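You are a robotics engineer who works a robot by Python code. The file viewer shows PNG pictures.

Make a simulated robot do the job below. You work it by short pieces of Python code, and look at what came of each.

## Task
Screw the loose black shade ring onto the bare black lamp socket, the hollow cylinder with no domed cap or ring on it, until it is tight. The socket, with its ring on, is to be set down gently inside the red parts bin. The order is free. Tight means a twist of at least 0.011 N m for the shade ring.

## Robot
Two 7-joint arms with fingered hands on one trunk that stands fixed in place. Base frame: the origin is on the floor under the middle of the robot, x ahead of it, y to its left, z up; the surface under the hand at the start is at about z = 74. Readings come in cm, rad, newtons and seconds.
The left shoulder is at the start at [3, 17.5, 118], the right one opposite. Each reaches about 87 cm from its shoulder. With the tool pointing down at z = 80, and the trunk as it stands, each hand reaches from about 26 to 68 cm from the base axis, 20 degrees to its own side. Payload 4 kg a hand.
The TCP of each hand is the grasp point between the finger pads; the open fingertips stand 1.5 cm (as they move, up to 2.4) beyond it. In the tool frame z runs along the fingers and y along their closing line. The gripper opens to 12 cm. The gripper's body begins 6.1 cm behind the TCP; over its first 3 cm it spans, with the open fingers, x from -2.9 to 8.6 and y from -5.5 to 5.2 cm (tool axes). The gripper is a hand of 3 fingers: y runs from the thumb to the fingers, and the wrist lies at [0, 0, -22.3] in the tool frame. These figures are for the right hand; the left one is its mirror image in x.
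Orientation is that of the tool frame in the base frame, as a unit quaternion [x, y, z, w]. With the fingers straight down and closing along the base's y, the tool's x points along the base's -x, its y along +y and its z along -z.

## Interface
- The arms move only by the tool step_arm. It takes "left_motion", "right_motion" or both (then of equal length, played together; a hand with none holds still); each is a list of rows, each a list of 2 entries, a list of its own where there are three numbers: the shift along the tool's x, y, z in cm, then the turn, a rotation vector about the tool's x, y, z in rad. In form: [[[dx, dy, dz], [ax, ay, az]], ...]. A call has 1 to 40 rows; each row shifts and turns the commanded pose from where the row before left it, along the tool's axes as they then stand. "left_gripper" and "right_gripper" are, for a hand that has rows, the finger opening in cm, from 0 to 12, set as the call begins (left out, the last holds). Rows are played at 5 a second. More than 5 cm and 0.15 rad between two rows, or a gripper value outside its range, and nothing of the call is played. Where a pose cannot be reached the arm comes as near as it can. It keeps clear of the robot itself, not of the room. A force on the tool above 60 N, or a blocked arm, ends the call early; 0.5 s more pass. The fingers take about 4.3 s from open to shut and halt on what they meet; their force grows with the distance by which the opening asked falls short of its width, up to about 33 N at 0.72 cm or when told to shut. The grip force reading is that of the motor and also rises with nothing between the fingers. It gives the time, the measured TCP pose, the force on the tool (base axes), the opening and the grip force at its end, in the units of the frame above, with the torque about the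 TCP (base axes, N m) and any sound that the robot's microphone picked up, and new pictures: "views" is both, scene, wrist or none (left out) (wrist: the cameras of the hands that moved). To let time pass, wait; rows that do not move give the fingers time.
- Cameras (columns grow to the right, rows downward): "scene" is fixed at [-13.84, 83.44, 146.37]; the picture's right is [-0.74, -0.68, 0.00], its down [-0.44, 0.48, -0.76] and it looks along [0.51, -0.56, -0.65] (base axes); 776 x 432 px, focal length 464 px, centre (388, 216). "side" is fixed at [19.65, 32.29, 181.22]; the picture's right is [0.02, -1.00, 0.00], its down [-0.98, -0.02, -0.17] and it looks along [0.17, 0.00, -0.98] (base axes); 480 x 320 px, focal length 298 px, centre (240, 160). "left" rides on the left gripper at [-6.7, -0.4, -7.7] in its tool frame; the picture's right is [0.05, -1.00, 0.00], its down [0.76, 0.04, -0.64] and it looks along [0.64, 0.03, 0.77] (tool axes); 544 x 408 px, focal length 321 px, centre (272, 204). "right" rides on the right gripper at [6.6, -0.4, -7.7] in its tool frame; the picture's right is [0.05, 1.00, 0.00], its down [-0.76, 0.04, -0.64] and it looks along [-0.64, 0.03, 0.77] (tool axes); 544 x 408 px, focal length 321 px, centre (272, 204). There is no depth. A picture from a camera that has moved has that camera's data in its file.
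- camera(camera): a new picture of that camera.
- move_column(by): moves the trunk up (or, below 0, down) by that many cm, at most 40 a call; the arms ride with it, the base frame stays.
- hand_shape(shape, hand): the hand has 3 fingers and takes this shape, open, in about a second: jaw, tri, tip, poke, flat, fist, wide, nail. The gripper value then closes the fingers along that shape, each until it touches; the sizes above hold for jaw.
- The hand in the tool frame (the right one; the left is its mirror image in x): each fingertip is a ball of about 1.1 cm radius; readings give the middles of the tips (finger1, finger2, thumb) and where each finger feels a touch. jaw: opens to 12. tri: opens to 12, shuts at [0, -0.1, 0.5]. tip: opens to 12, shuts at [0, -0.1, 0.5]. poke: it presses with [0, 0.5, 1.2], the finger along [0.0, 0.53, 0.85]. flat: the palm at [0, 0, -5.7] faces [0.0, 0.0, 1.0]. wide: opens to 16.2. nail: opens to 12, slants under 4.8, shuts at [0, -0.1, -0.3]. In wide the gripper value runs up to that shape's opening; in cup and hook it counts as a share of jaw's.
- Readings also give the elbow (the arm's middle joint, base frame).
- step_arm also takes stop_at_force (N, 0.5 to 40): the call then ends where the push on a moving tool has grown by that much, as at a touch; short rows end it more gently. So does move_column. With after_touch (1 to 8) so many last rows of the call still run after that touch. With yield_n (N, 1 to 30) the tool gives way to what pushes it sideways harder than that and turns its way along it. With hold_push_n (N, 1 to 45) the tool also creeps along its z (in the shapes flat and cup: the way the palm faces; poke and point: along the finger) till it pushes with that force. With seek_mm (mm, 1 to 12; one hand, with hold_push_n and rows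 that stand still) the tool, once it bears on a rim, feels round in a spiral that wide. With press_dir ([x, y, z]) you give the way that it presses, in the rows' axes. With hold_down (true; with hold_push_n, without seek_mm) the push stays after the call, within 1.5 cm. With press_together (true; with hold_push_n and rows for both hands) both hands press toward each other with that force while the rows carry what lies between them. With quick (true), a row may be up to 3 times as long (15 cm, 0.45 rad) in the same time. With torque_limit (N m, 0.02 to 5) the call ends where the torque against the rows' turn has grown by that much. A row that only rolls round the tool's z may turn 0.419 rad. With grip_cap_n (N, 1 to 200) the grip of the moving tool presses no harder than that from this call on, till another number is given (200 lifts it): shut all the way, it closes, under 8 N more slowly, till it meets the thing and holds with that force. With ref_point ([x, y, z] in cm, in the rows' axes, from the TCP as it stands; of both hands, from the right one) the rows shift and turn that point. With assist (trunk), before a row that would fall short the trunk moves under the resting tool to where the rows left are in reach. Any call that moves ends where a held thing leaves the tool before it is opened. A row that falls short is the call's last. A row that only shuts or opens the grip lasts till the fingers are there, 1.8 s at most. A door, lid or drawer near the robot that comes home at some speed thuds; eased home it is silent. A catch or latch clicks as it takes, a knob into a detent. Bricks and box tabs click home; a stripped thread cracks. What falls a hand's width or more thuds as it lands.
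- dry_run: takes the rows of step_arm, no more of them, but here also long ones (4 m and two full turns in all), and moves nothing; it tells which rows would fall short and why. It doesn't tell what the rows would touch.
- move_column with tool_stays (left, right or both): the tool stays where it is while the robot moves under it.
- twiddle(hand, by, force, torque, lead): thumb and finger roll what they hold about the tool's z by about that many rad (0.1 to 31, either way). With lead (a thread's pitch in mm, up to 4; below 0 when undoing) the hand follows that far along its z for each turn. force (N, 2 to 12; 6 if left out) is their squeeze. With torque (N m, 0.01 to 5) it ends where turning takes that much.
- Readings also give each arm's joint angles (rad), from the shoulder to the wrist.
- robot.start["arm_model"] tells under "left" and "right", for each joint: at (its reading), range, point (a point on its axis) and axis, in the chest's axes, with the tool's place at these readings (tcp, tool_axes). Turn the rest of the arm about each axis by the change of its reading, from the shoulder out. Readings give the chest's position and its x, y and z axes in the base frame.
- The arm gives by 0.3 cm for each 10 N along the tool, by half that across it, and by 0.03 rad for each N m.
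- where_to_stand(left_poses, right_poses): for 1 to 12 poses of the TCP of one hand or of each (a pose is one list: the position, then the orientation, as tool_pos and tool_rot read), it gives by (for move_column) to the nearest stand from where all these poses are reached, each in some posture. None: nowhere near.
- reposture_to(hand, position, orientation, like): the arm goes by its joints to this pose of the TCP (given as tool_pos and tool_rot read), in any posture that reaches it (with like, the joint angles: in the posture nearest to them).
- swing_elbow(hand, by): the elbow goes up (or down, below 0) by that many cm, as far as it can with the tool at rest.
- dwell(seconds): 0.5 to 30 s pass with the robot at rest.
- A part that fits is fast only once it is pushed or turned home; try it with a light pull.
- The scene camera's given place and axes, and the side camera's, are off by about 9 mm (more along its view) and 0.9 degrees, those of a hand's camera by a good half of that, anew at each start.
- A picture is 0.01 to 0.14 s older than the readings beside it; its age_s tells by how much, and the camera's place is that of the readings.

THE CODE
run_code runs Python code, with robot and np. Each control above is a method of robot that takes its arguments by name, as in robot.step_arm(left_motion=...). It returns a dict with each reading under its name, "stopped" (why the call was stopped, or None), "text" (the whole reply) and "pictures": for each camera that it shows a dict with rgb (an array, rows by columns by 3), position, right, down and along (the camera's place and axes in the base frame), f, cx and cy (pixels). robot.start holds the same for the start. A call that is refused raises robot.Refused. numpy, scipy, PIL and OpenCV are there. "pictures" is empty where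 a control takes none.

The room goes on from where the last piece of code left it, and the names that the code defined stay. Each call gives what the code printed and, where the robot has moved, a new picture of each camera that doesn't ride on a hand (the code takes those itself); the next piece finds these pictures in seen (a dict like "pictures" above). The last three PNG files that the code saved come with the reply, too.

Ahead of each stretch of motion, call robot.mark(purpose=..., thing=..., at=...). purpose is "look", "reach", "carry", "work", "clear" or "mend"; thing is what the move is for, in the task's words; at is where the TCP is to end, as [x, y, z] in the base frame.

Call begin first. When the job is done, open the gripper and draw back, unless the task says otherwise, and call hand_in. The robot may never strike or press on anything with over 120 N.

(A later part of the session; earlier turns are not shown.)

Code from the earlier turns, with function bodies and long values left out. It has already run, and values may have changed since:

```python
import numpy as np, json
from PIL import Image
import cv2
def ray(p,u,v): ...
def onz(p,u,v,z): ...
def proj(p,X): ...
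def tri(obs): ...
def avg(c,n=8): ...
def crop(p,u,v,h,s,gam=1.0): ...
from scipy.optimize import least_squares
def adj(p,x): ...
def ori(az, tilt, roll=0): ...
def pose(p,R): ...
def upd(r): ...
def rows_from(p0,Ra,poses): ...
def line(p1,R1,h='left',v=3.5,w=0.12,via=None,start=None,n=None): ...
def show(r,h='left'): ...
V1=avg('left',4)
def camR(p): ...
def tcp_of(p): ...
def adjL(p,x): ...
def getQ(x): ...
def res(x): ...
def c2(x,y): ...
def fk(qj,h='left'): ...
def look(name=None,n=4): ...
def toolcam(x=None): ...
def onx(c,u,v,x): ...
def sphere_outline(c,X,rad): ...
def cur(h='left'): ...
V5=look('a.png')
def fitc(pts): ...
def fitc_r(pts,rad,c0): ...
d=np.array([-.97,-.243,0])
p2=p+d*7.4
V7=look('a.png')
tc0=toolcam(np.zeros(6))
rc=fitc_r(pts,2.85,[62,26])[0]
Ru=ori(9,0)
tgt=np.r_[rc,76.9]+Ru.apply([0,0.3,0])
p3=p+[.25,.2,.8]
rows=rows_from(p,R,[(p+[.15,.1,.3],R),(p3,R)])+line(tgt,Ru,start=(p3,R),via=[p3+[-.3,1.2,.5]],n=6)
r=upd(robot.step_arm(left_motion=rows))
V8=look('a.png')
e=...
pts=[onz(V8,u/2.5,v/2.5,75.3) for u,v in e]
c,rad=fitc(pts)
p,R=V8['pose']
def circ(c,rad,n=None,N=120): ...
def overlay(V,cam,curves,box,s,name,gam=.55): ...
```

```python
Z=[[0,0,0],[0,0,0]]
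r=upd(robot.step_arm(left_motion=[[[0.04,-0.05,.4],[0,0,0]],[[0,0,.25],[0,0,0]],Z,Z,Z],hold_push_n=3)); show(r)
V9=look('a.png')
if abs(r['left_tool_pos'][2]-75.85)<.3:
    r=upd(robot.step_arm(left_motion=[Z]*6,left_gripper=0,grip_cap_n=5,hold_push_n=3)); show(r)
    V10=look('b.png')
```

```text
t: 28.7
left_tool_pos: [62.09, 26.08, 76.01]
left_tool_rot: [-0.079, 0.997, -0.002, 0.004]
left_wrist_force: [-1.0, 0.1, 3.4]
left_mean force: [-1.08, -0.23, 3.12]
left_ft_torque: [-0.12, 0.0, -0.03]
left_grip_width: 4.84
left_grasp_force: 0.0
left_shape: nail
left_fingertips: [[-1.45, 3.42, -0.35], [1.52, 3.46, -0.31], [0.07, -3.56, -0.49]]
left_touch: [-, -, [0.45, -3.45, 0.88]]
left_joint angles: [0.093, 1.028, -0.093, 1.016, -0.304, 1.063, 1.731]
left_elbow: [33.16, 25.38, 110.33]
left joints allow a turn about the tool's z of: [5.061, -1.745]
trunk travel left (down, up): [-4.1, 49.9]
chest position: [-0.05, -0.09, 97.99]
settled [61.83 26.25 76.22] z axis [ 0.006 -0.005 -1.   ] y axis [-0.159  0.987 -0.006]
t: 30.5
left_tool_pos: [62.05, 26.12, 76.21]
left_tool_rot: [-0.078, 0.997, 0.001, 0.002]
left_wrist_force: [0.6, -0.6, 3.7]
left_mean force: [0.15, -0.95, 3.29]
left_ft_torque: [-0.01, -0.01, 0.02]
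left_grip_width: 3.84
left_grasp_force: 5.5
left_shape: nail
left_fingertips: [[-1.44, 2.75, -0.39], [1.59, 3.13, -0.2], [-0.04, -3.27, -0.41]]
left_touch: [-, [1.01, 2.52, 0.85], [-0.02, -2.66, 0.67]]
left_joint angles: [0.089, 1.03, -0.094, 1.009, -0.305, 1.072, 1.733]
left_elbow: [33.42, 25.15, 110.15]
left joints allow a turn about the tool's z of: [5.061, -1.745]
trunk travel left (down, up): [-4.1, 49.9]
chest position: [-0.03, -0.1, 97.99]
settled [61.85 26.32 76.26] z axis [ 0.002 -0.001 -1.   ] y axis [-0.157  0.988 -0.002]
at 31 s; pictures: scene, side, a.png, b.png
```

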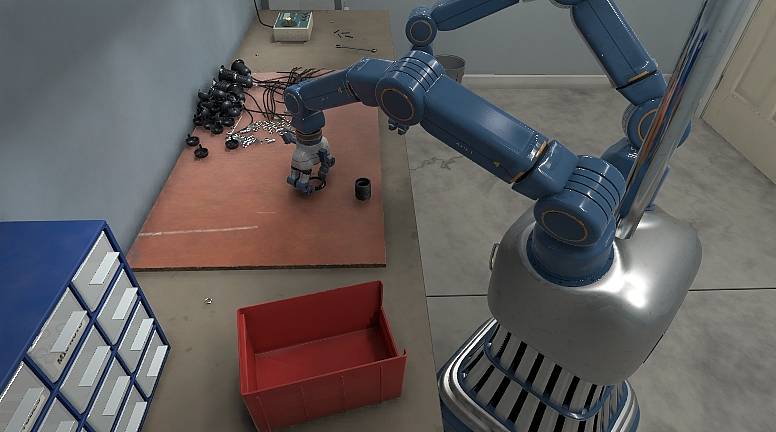

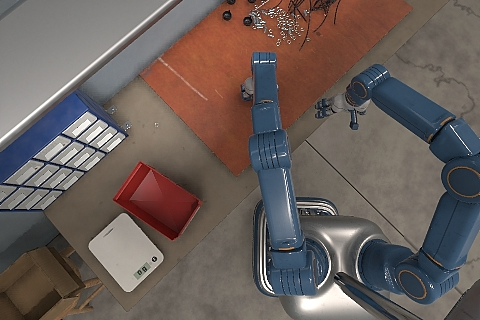

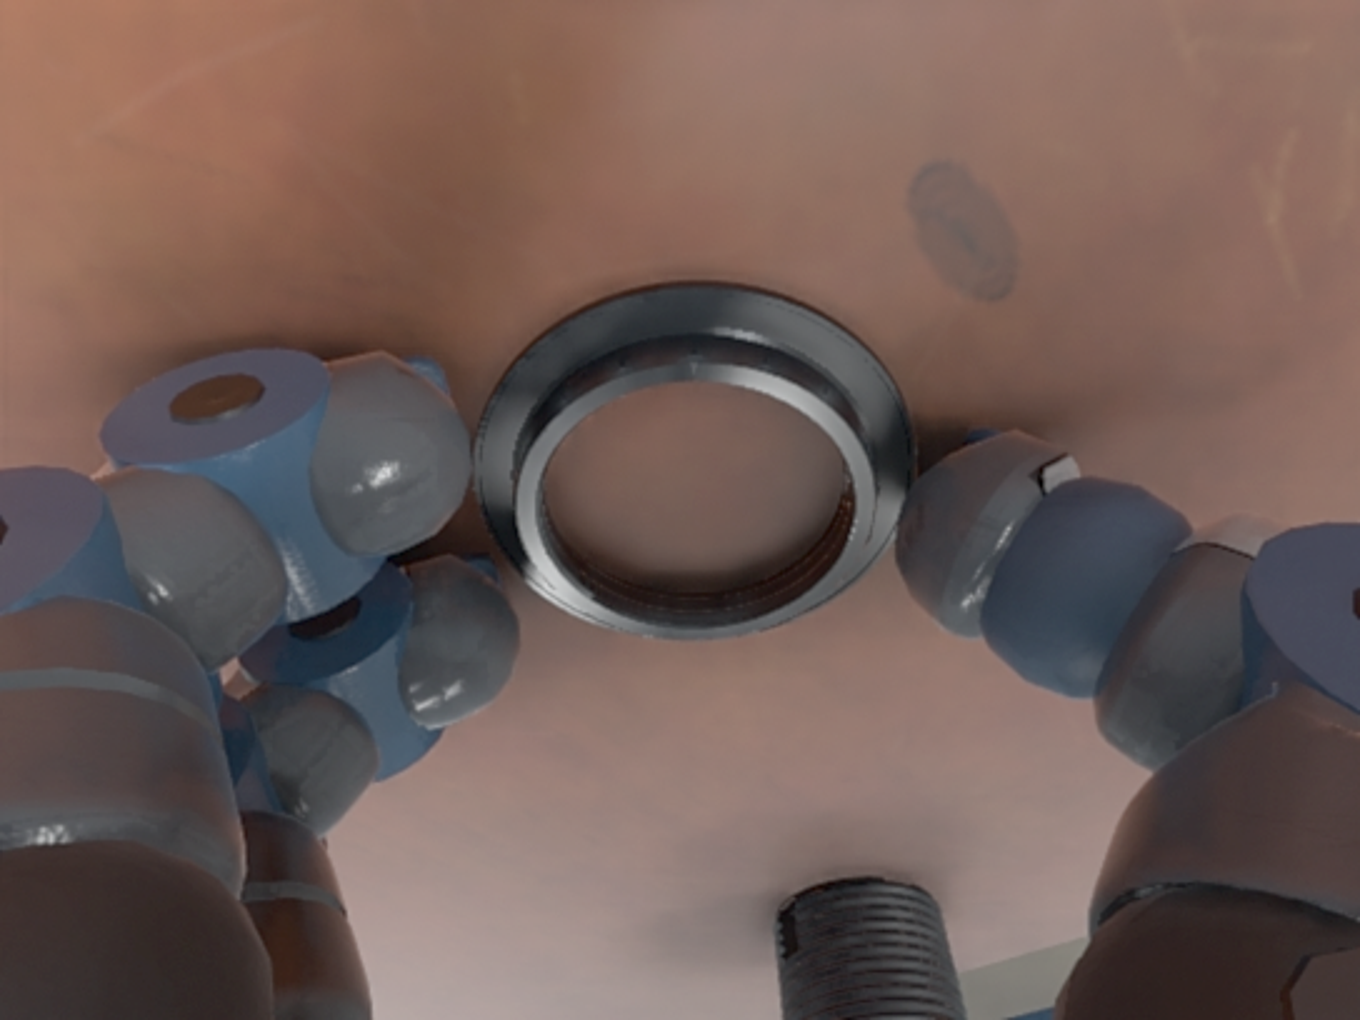

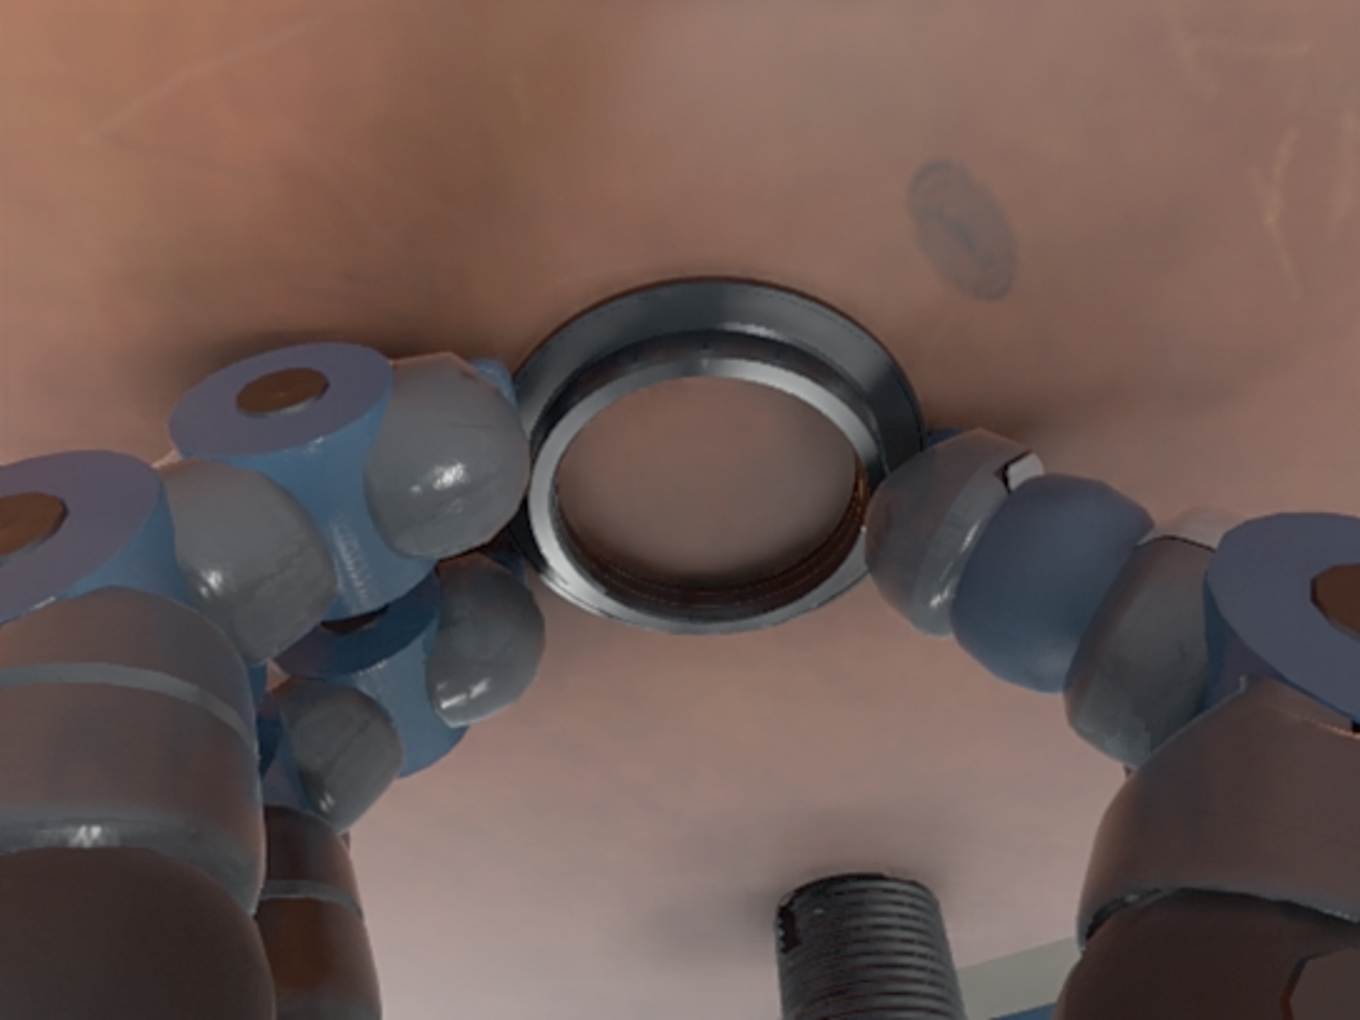

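```python
robot.mark(purpose='carry',thing='loose black shade ring',at=[50.2,21.3,80.4])
r=upd(robot.step_arm(left_motion=[[[0,0,-.3],[0,0,0]],[[0,0,-.4],[0,0,0]],[[0,0,-.5],[0,0,0]]])); show(r)
V11=look('a.png')
```

```text
t: 31.5
left_tool_pos: [62.1, 26.3, 77.19]
left_tool_rot: [-0.078, 0.997, 0.001, 0.002]
left_wrist_force: [0.5, -0.7, 0.3]
left_ft_torque: [-0.01, -0.01, 0.0]
left_grip_width: 3.86
left_grasp_force: 2.9
left_shape: nail
left_fingertips: [[-1.55, 2.84, -0.47], [1.62, 3.23, -0.08], [-0.04, -3.27, -0.41]]
left_touch: [-, [0.99, 2.44, 0.84], [-0.15, -2.6, 0.6]]
left_joint angles: [0.084, 1.016, -0.096, 1.004, -0.304, 1.093, 1.731]
left_elbow: [33.31, 25.35, 110.68]
left joints allow a turn about the tool's z of: [5.061, -1.745]
trunk travel left (down, up): [-4.1, 49.9]
chest position: [-0.01, -0.08, 97.99]
settled [61.94 26.31 77.17] z axis [ 0.001  0.    -1.   ] y axis [-0.157  0.988  0.   ]
at 32 s; pictures: scene, side, a.png
```

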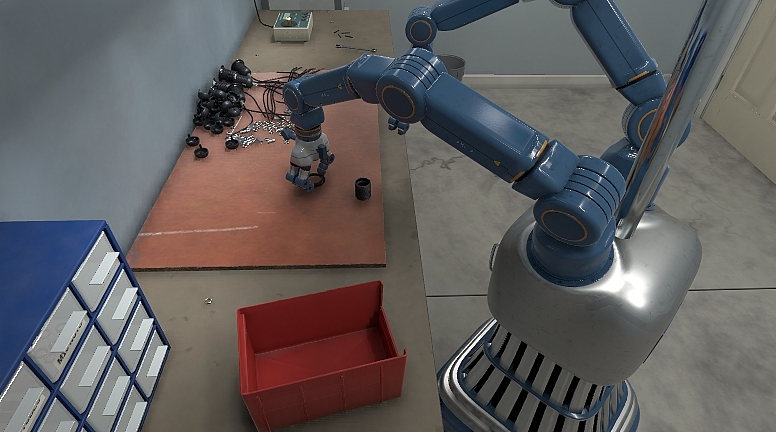

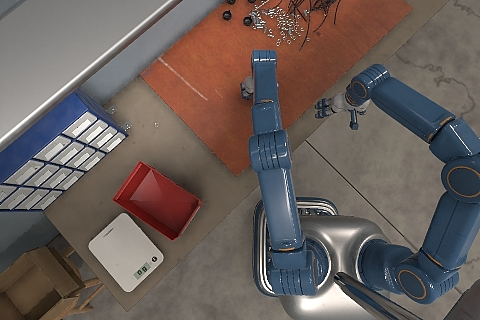

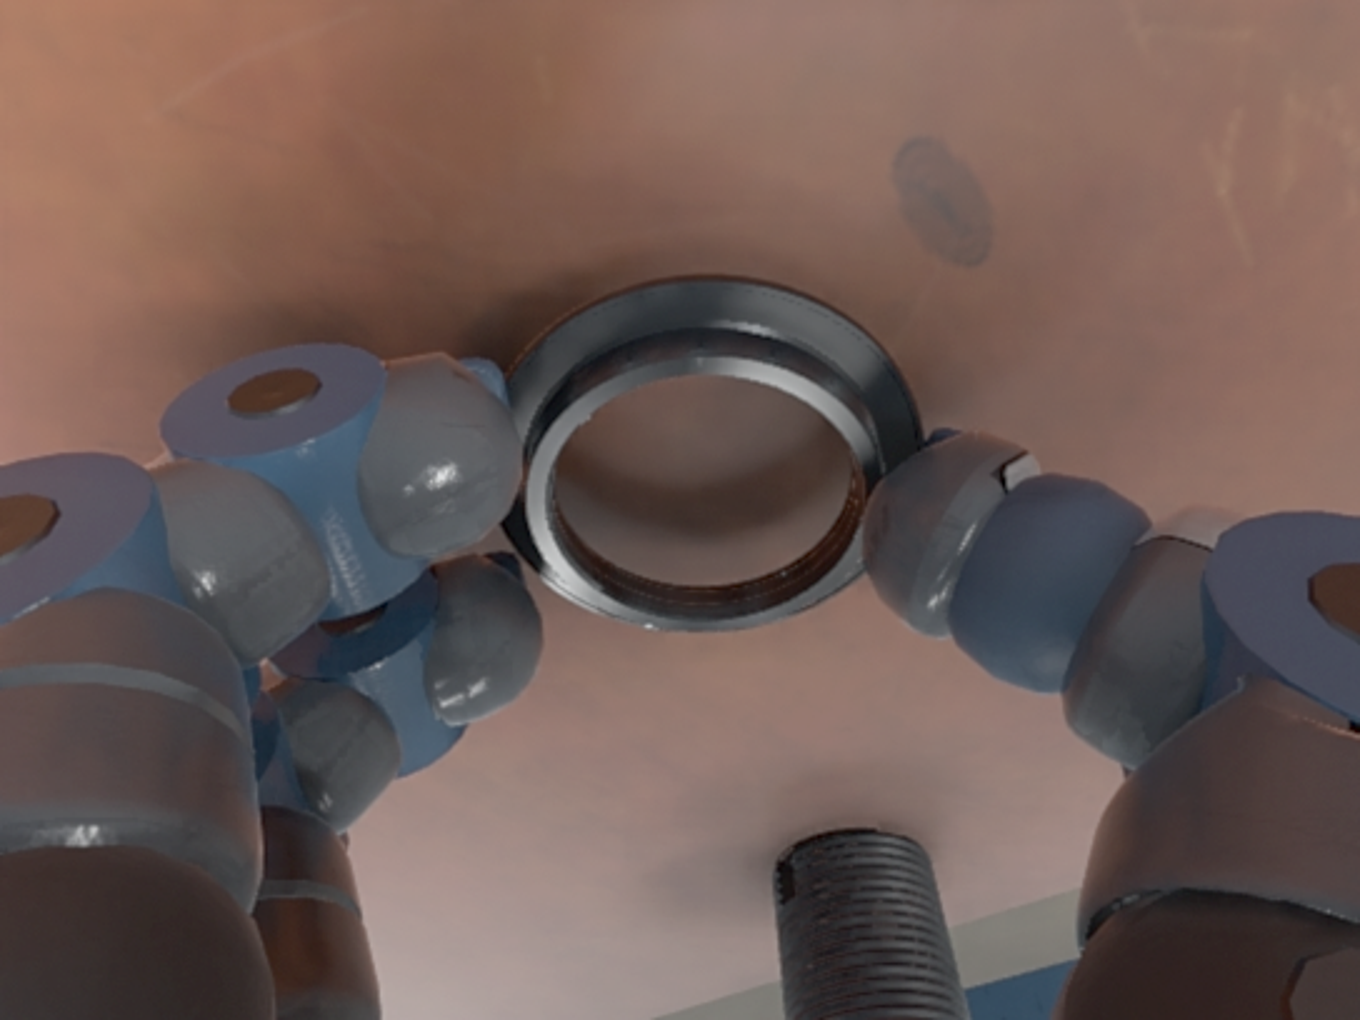

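```python
e=[(303,670),(335,550),(420,450),(530,380),(660,348),(780,378),(870,460),(905,570),(870,700),(770,800),(650,858),(540,873),(420,845),(335,770)]
for z in (79.4,79.7,80.0):
    print(z,fitc([onz(V1,376+u/10,140+v/10,z) for u,v in e]))
print('base V1',fitc_r([onz(V1,376+u/10,140+v/10,75.25) for u,v in [(100,400),(125,300),(180,232),(260,175),(350,143),(440,135)]],1.95,[50,21]))
print('base V5',fitc_r([onz(V5,283+u/10,320+v/10,75.2) for u,v in [(115,190),(180,125),(280,82),(400,62),(490,63),(620,92),(690,145)]],1.95,[50,21]))
Rk=ori(55,0)
tgt=np.array([50.1,20.95,81.7])-Rk.apply([-.05,-.38,0])
p,R=cur()
rows=line(tgt,Rk,via=[p+[0,0,4.5],p+[-3,-1.3,6.2]],n=15)
print(robot.dry_run(left_motion=rows+[[[0,0,1.5],[0,0,0]]]+[[[0,0,0],[0,0,.4]]]*14)['text'])
r=upd(robot.step_arm(left_motion=rows)); show(r)
V12=look('a.png')
```

```text
79.4 (array([49.77458433, 20.76206662]), np.float64(1.8708731049161869))
79.7 (array([49.91609591, 20.93598139]), np.float64(1.840600077328236))
80.0 (array([50.05760749, 21.10989617]), np.float64(1.810327049740525))
base V1 (array([49.74518874, 20.76642511]), np.float64(0.028380275566078028))
base V5 (array([49.48023866, 20.65033092]), np.float64(0.0514663605061676))
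every row is in reach
left fingertips at the last pose, as now bent (base frame): [[46.7, 22.3, 80.7], [46.6, 19.1, 80.5], [52.9, 21.2, 80.7]]
t: 35.0
left_tool_pos: [49.69, 20.94, 81.72]
left_tool_rot: [-0.464, 0.886, 0.002, 0.001]
left_wrist_force: [0.3, -0.3, -0.4]
left_ft_torque: [0.0, 0.0, 0.01]
left_grip_width: 3.86
left_grasp_force: 3.3
left_shape: nail
left_fingertips: [[-1.55, 2.84, -0.47], [1.62, 3.23, -0.08], [-0.04, -3.23, -0.45]]
left_touch: [-, [1.0, 2.58, 0.77], [-0.07, -2.69, 0.56]]
left_joint angles: [-0.232, 0.628, -0.349, 1.726, -0.206, 0.806, 2.623]
left_elbow: [25.16, 22.36, 122.72]
left joints allow a turn about the tool's z of: [6.283, -1.396]
trunk travel left (down, up): [-4.1, 49.9]
chest position: [-0.02, -0.07, 97.98]
settled [49.5  20.92 81.71] z axis [ 0.004 -0.002 -1.   ] y axis [-0.821  0.571 -0.004]
at 35 s; pictures: scene, side, a.png
```

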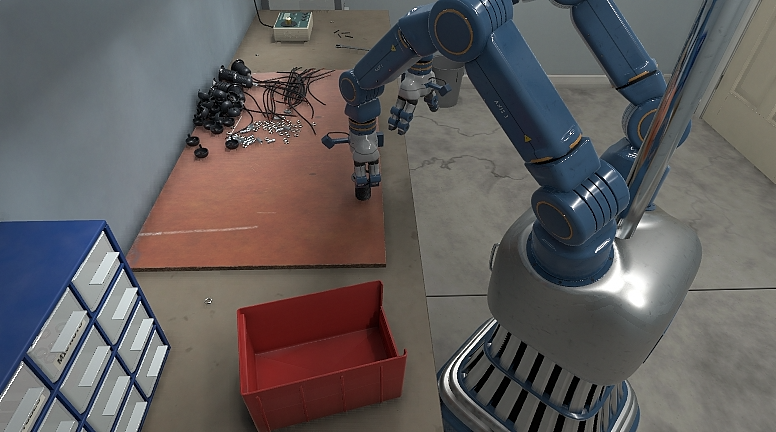

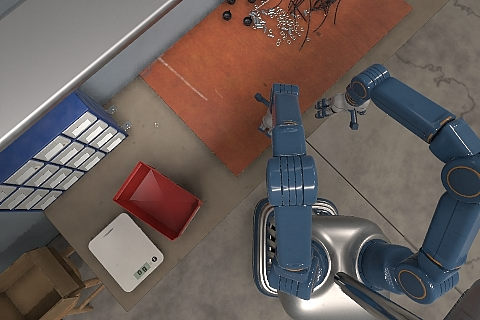

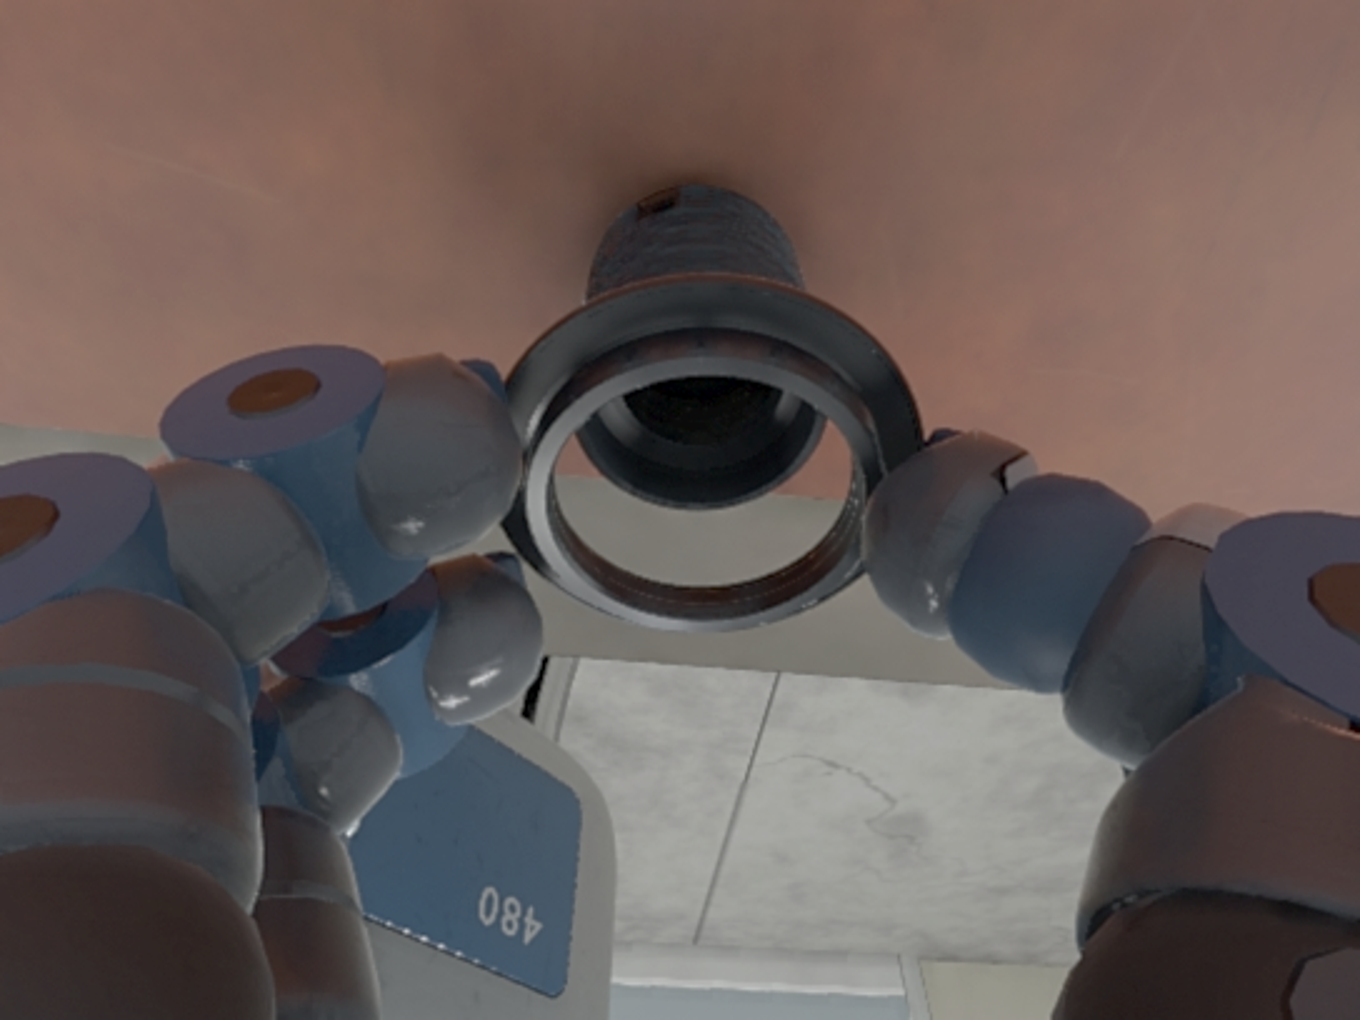

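```python
from scipy.ndimage import map_coordinates,gaussian_filter
def edges(V,uv,keep,w=4):
    im=(V['rgb']/255.)**.7;T=np.gradient(uv,axis=0);N=np.c_[T[:,1],-T[:,0]];N/=np.linalg.norm(N,axis=1)[:,None]
    s=np.arange(-w,w+.01,.1);out=[]
    for a,n,k in zip(uv,N,keep):
        if not k: continue
        q=a+s[:,None]*n-.5
        pr=np.stack([map_coordinates(im[...,c],[q[:,1],q[:,0]],order=1) for c in range(3)],1)
        g=np.linalg.norm(gaussian_filter(pr,(6,0),order=(1,0),mode='nearest'),axis=1);out.append(a+s[g.argmax()]*n)
    return np.array(out)
ang=np.degrees(np.linspace(0,2*np.pi,120))  # 0 = tool +x (far from camera), 90 = +y
def arc(a,b): return ((ang-a)%360)<=((b-a)%360)
def fitcircle(V,c,rad,keep,w=4,it=2):
    c=np.array(c,float)
    for i in range(it):
        E=edges(V,proj(tc0,circ(c,rad)),keep,w if i==0 else 2)
        X=np.array([onz(tc0,u,v,c[2]) for u,v in E])[:,:2]
        o=least_squares(lambda x:np.linalg.norm(X-x[:2],axis=1)-x[2],[c[0],c[1],rad],loss='soft_l1',f_scale=.01)
        c[:2]=o.x[:2];rad=o.x[2]
    return c.round(3),round(rad,3),np.median(np.abs(o.fun)).round(4),E
for nm,V,c0,z0 in [('V8',V8,(.05,-.3),1.8),('V9',V9,(.03,-.22),.95),('V11',V11,(-.05,-.38),.95),('V12',V12,(-.05,-.38),.95)]:
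    a=fitcircle(V,[*c0,z0],2.92,arc(115,250));b=fitcircle(V,[*c0,z0-.65],2.06,arc(115,245));f=fitcircle(V,[*c0,z0],1.98,arc(-65,65))
    print(nm,'flange',a[:3],'inner top',b[:3],'inner bottom',f[:3])
st=fitcircle(V12,[0,-.35,2.3],1.87,arc(-65,65),w=6);sb=fitcircle(V12,[0,-.35,6.5],1.92,arc(110,250),w=6)
print('socket top',st[:3],'base',sb[:3])
overlay(V12,tc0,[circ(*a[:2]),circ(*b[:2]),circ(*f[:2]),circ(*st[:2]),circ(*sb[:2])],(185,60,375,260),6,'a.png')
```

```text
V8 flange (array([ 0.065, -0.3  ,  1.8  ]), np.float64(2.945), np.float64(0.0024)) inner top (array([ 0.094, -0.299,  1.15 ]), np.float64(2.063), np.float64(0.0026)) inner bottom (array([-0.906, -0.353,  1.8  ]), np.float64(2.72), np.float64(0.0181))
V9 flange (array([ 0.058, -0.193,  0.95 ]), np.float64(2.916), np.float64(0.0086)) inner top (array([ 0.152, -0.211,  0.3  ]), np.float64(2.086), np.float64(0.0024)) inner bottom (array([ 0.155, -0.351,  0.95 ]), np.float64(1.926), np.float64(0.0454))
V11 flange (array([-0.067, -0.366,  0.95 ]), np.float64(2.86), np.float64(0.0051)) inner top (array([ 0.022, -0.33 ,  0.3  ]), np.float64(2.038), np.float64(0.003)) inner bottom (array([-0.001, -0.319,  0.95 ]), np.float64(2.061), np.float64(0.005))
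V12 flange (array([-0.078, -0.338,  0.95 ]), np.float64(2.875), np.float64(0.01)) inner top (array([ 0.073, -0.331,  0.3  ]), np.float64(2.073), np.float64(0.0072)) inner bottom (array([ 0.015, -0.322,  0.95 ]), np.float64(2.055), np.float64(0.0038))
socket top (array([-0.237, -0.301,  2.3  ]), np.float64(1.913), np.float64(0.0045)) base (array([-0.166, -0.289,  6.5  ]), np.float64(1.96), np.float64(0.0062))
at 35 s; pictures: a.png
```

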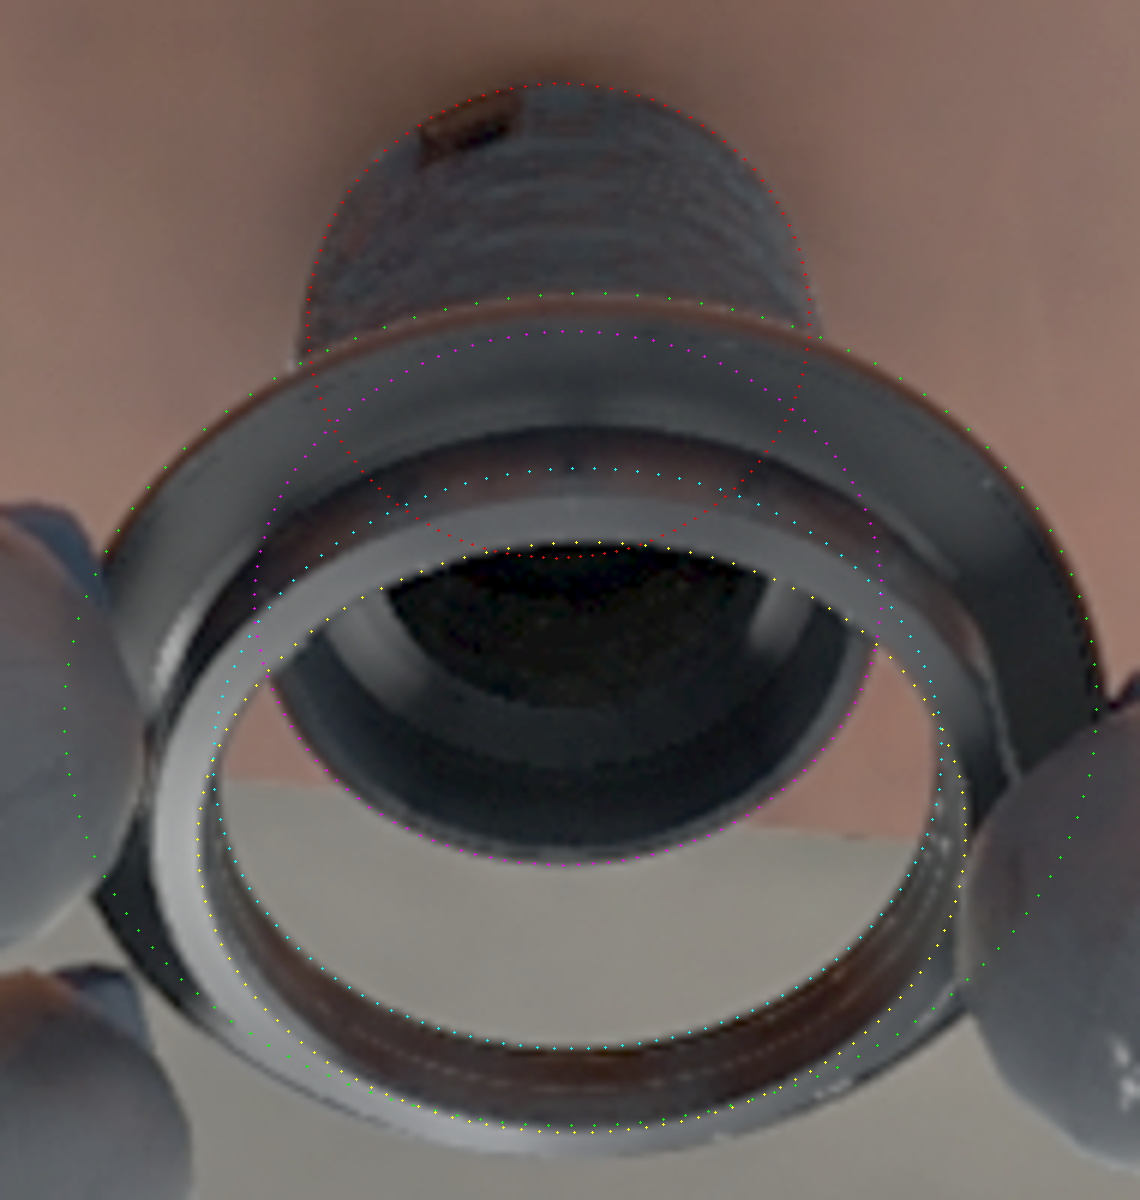

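```python
r=upd(robot.step_arm(left_motion=[[[-.08,.02,.4],[0,0,0]],[[-.07,.02,.45],[0,0,0]],[[-.02,0,.3],[0,0,0]]])); show(r)
V13=look()
V=V13
a=fitcircle(V,[-.05,-.33,.95],2.9,arc(115,250));b=fitcircle(V,[.05,-.33,.3],2.06,arc(115,245));f=fitcircle(V,[0.01,-.33,.95],2.055,arc(-65,65),w=2)
st=fitcircle(V,[-.05,-.33,1.2],1.92,arc(-65,65),w=5);sb=fitcircle(V,[0,-.33,5.35],1.96,arc(130,230),w=5)
print('flange',a[:3],'inner top',b[:3],'inner bottom',f[:3]);print('socket top',st[:3],'base',sb[:3])
overlay(V,tc0,[circ(*a[:2]),circ(*b[:2]),circ(*f[:2]),circ(*st[:2]),circ(*sb[:2])],(185,60,375,260),6,'a.png')
```

```text
t: 35.9
left_tool_pos: [49.71, 21.18, 80.56]
left_tool_rot: [-0.462, 0.887, 0.0, 0.0]
left_wrist_force: [0.5, -0.2, 0.2]
left_ft_torque: [0.01, 0.02, -0.03]
left_grip_width: 3.86
left_grasp_force: 2.8
left_shape: nail
left_fingertips: [[-1.55, 2.84, -0.47], [1.62, 3.23, -0.08], [-0.04, -3.23, -0.45]]
left_touch: [-, [1.02, 2.52, 0.79], [-0.12, -2.54, 0.48]]
left_joint angles: [-0.218, 0.648, -0.349, 1.726, -0.202, 0.784, 2.613]
left_elbow: [25.64, 22.6, 122.38]
left joints allow a turn about the tool's z of: [6.283, -1.396]
trunk travel left (down, up): [-4.1, 49.9]
chest position: [-0.01, -0.07, 97.98]
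settled [49.55 21.19 80.62] z axis [ 0.001 -0.005 -1.   ] y axis [-0.821  0.571 -0.004]
flange (array([-0.059, -0.338,  0.95 ]), np.float64(2.888), np.float64(0.0113)) inner top (array([ 0.039, -0.322,  0.3  ]), np.float64(2.048), np.float64(0.0054)) inner bottom (array([ 0.019, -0.321,  0.95 ]), np.float64(2.057), np.float64(0.0051))
socket top (array([ 0.002, -0.433,  1.2  ]), np.float64(1.912), np.float64(0.0042)) base (array([ 0.014, -0.434,  5.35 ]), np.float64(1.908), np.float64(0.01))
at 36 s; pictures: scene, side, a.png
```

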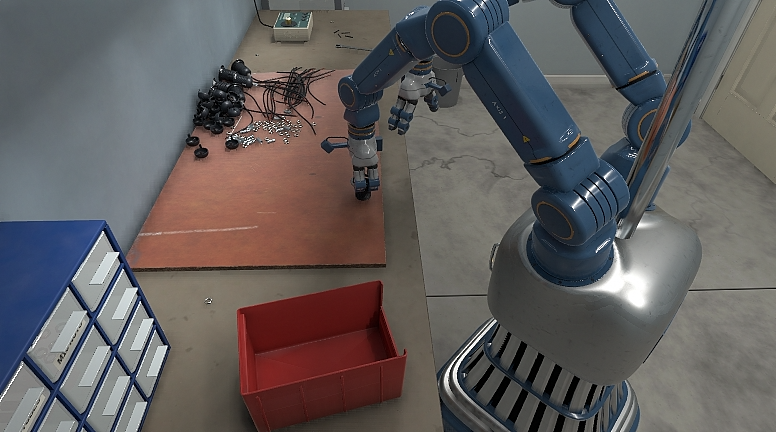

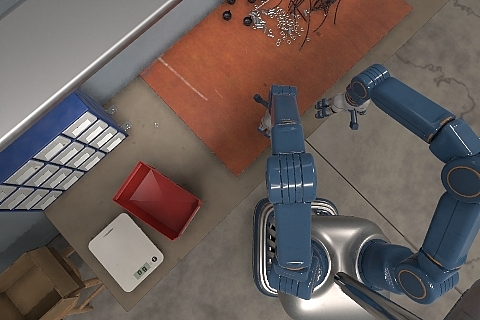

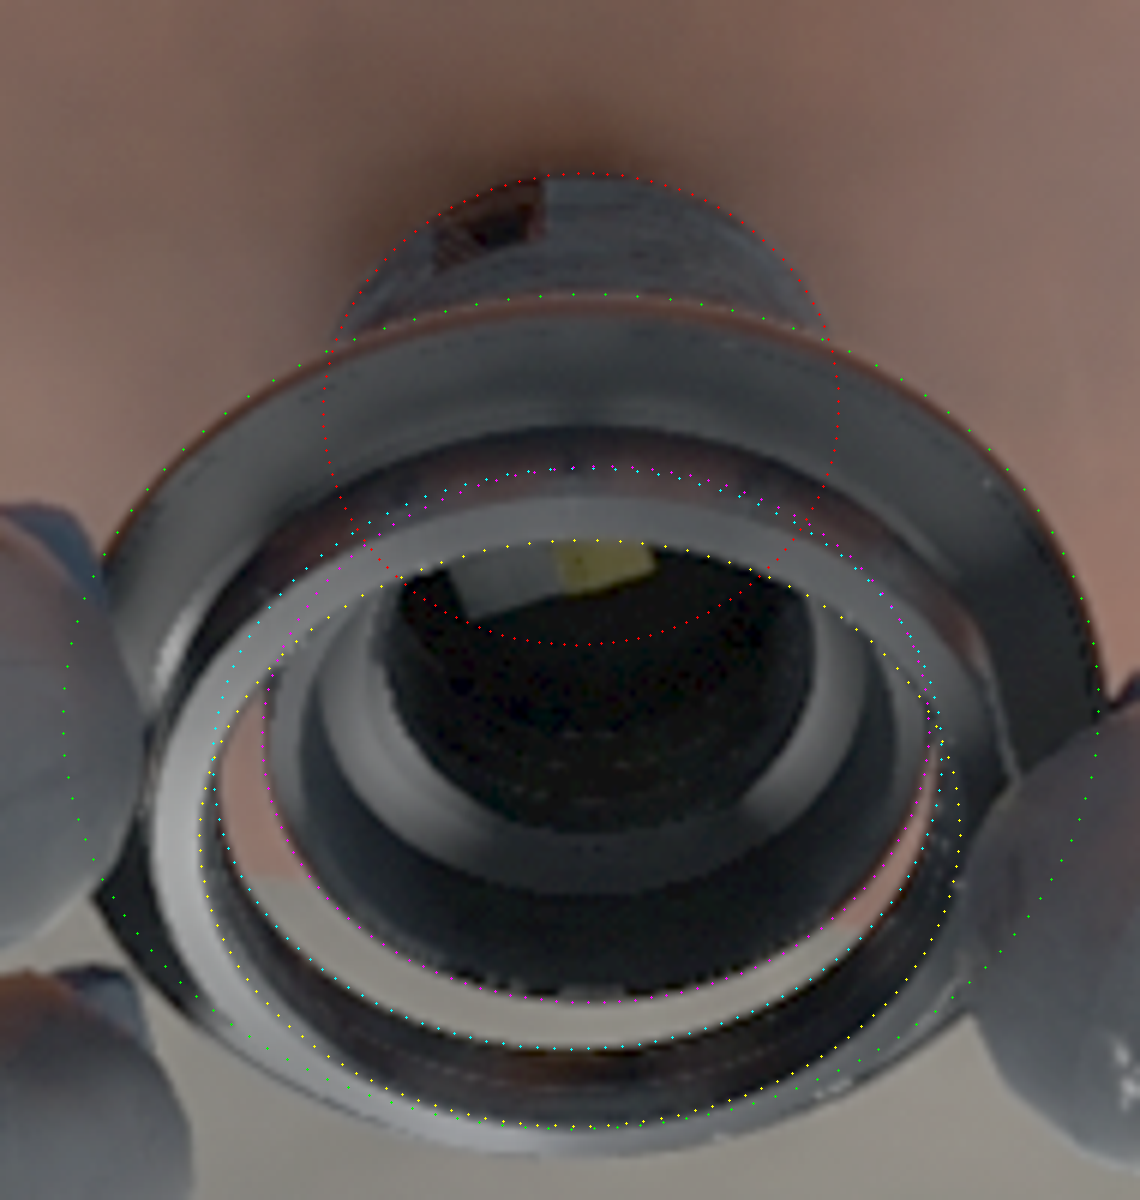

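```python
rows=[[[0,-.06,.05],[0,0,0]],[[0,-.04,.07],[0,0,0]]]+[[[0,0,.07],[0,0,0]]]*9
r=upd(robot.step_arm(left_motion=rows,stop_at_force=1.5)); show(r)
V14=look('b.png')
def meas(V,zs=.8,name='a.png',c=(0,-.33)):
    a=fitcircle(V,[c[0]-.05,c[1],.95],2.9,arc(115,250));b=fitcircle(V,[c[0]+.05,c[1],.3],2.06,arc(115,245))
    sb=fitcircle(V,[c[0],c[1],zs+4.15],1.94,arc(135,225),w=6)
    print('flange',a[:3],'inner top',b[:3],'base',sb[:3])
    overlay(V,tc0,[circ(*a[:2]),circ(*b[:2]),circ(*sb[:2])],(185,60,375,260),6,name)
meas(V14)
```

```text
t: 37.5
left_tool_pos: [49.87, 21.04, 80.43]
left_tool_rot: [-0.462, 0.887, 0.001, 0.001]
left_wrist_force: [-1.0, -0.2, 1.2]
left_ft_torque: [0.02, 0.01, 0.02]
left_grip_width: 3.89
left_grasp_force: 3.0
left_shape: nail
left_fingertips: [[-1.55, 2.84, -0.47], [1.61, 3.11, -0.26], [-0.04, -3.23, -0.45]]
left_touch: [-, [1.03, 2.54, 0.75], [-0.09, -2.54, 0.52]]
left_joint angles: [-0.218, 0.656, -0.349, 1.724, -0.201, 0.778, 2.615]
left_elbow: [25.53, 22.11, 121.97]
left joints allow a turn about the tool's z of: [6.283, -1.396]
trunk travel left (down, up): [-4.1, 49.9]
chest position: [-0.02, -0.08, 97.99]
stopped in row 5 (left hand): the force on the tool changed by as much as was asked; the commanded pose now lies on the row's line, as far along as the tool got
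settled [49.71 21.07 80.41] z axis [-0.    -0.003 -1.   ] y axis [-0.821  0.571 -0.002]
flange (array([-0.036, -0.344,  0.95 ]), np.float64(2.9), np.float64(0.008)) inner top (array([ 0.036, -0.336,  0.3  ]), np.float64(2.041), np.float64(0.0077)) base (array([-0.062, -0.26 ,  4.95 ]), np.float64(1.949), np.float64(0.0117))
at 38 s; pictures: scene, side, b.png, a.png
```

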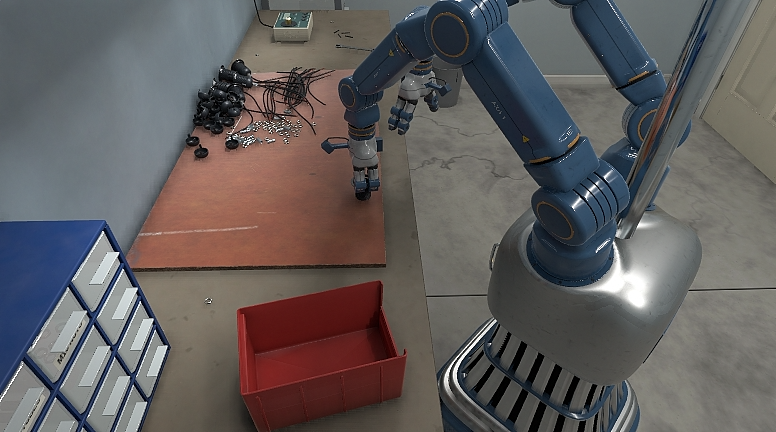

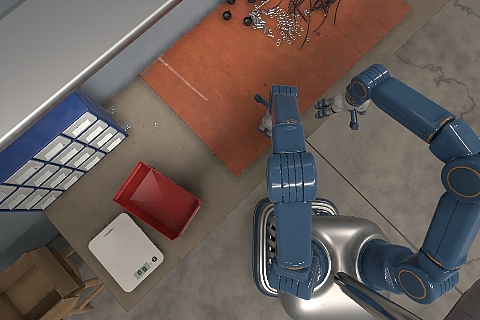

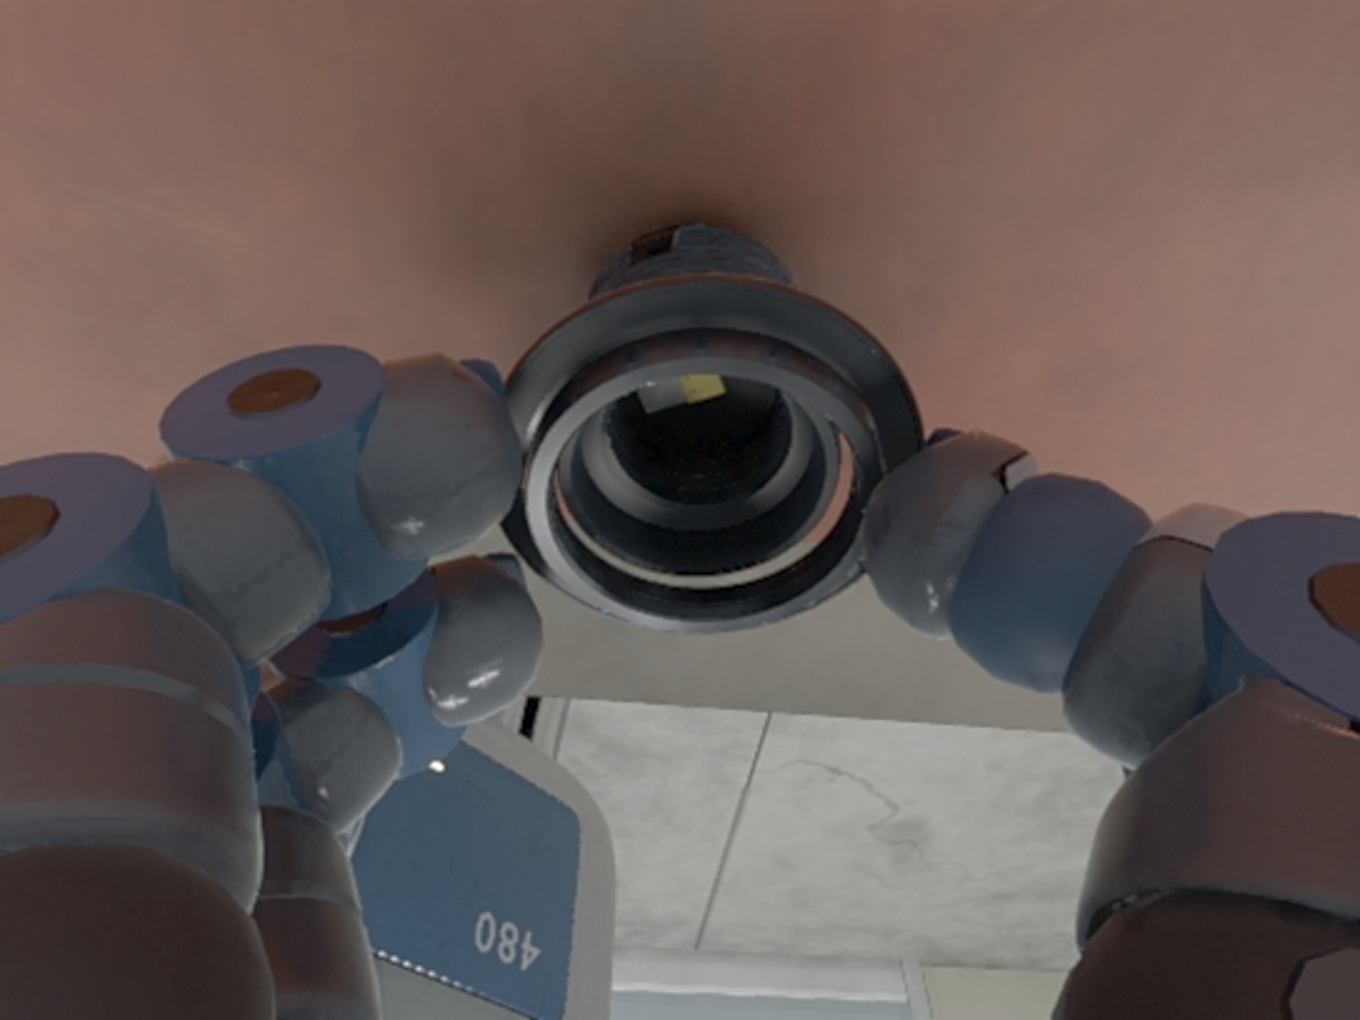

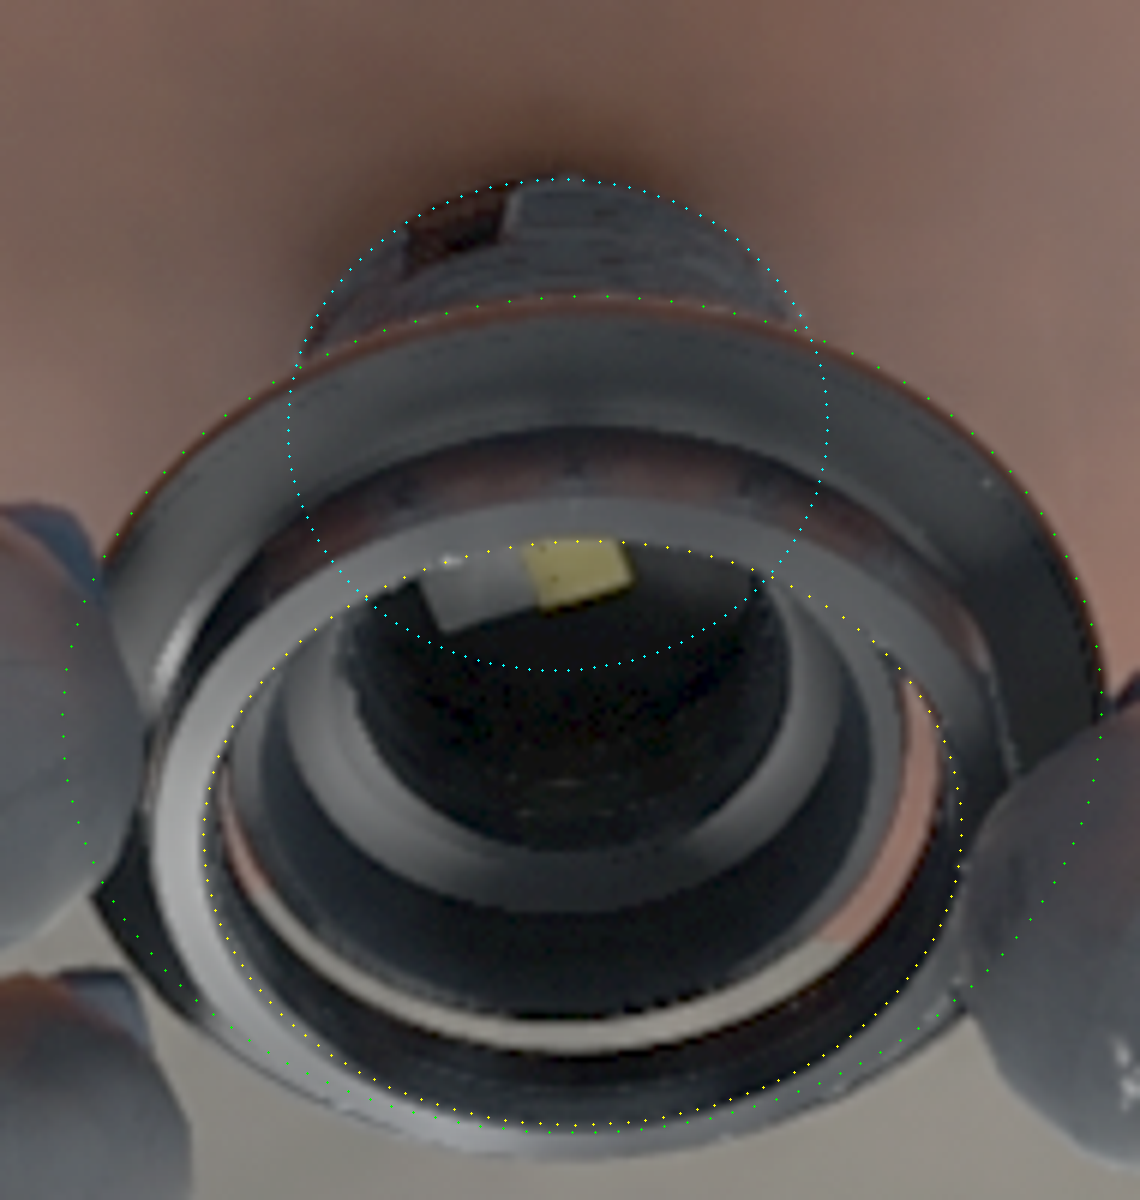

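```python
for z in (.85,.95,1.05,1.15):
    st=fitcircle(V14,[-.04+(z-1)*.9,-.24,z],1.91,arc(-85,50),w=1.5);print(z,st[:3])
f=fitcircle(V14,[0.02,-.32,.95],2.055,arc(-85,50),w=1.5);print(f[:3])
print(fitcircle(V14,[0,-.26,5.15],1.95,arc(135,225),w=6)[:3])
Image.fromarray(crop(avg('scene',6),364,178,26,18,.55)).save('a.png')
```

```text
0.85 (array([-0.173, -0.25 ,  0.85 ]), np.float64(1.923), np.float64(0.005))
0.95 (array([-0.095, -0.248,  0.95 ]), np.float64(1.944), np.float64(0.0046))
1.05 (array([-0.019, -0.246,  1.05 ]), np.float64(1.967), np.float64(0.0044))
1.15 (array([ 0.058, -0.245,  1.15 ]), np.float64(1.989), np.float64(0.0062))
(array([ 0.053, -0.319,  0.95 ]), np.float64(2.042), np.float64(0.0044))
(array([ 0.046, -0.259,  5.15 ]), np.float64(1.984), np.float64(0.0112))
at 38 s; pictures: a.png
```

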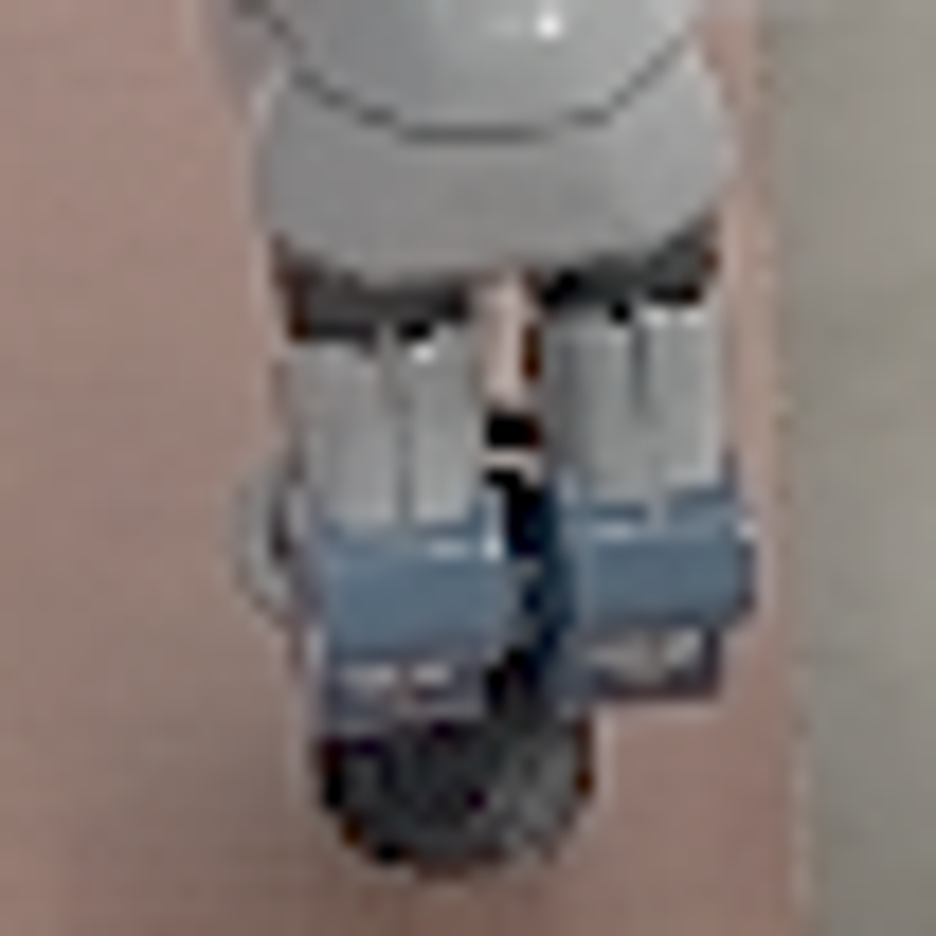

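```python
robot.mark(purpose='work',thing='shade ring onto the bare lamp socket',at=[49.8,21.1,80.2])
r=upd(robot.step_arm(left_motion=[[[-.04,.03,0],[0,0,0]],[[-.03,.02,0],[0,0,0]],Z,Z,Z],hold_push_n=1.5)); show(r)
V15=look()
meas(V15)
```

```text
t: 38.7
left_tool_pos: [49.86, 21.09, 80.42]
left_tool_rot: [-0.462, 0.887, 0.001, 0.001]
left_wrist_force: [0.3, 0.3, 0.9]
left_mean force: [-0.09, -0.32, 1.26]
left_ft_torque: [0.01, 0.0, 0.0]
left_grip_width: 3.89
left_grasp_force: 2.9
left_shape: nail
left_fingertips: [[-1.55, 2.84, -0.47], [1.61, 3.11, -0.26], [-0.03, -3.19, -0.39]]
left_touch: [-, [1.02, 2.56, 0.78], [-0.07, -2.63, 0.45]]
left_joint angles: [-0.216, 0.656, -0.349, 1.724, -0.201, 0.778, 2.613]
left_elbow: [25.53, 22.11, 121.97]
left joints allow a turn about the tool's z of: [6.283, -1.396]
trunk travel left (down, up): [-4.1, 49.9]
chest position: [-0.02, -0.08, 97.99]
settled [49.7  21.12 80.4 ] z axis [-0.    -0.003 -1.   ] y axis [-0.821  0.57  -0.002]
flange (array([-0.061, -0.357,  0.95 ]), np.float64(2.884), np.float64(0.0109)) inner top (array([ 0.032, -0.336,  0.3  ]), np.float64(2.032), np.float64(0.0178)) base (array([-0.1  , -0.305,  4.95 ]), np.float64(1.885), np.float64(0.018))
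at 39 s; pictures: scene, side, a.png
```

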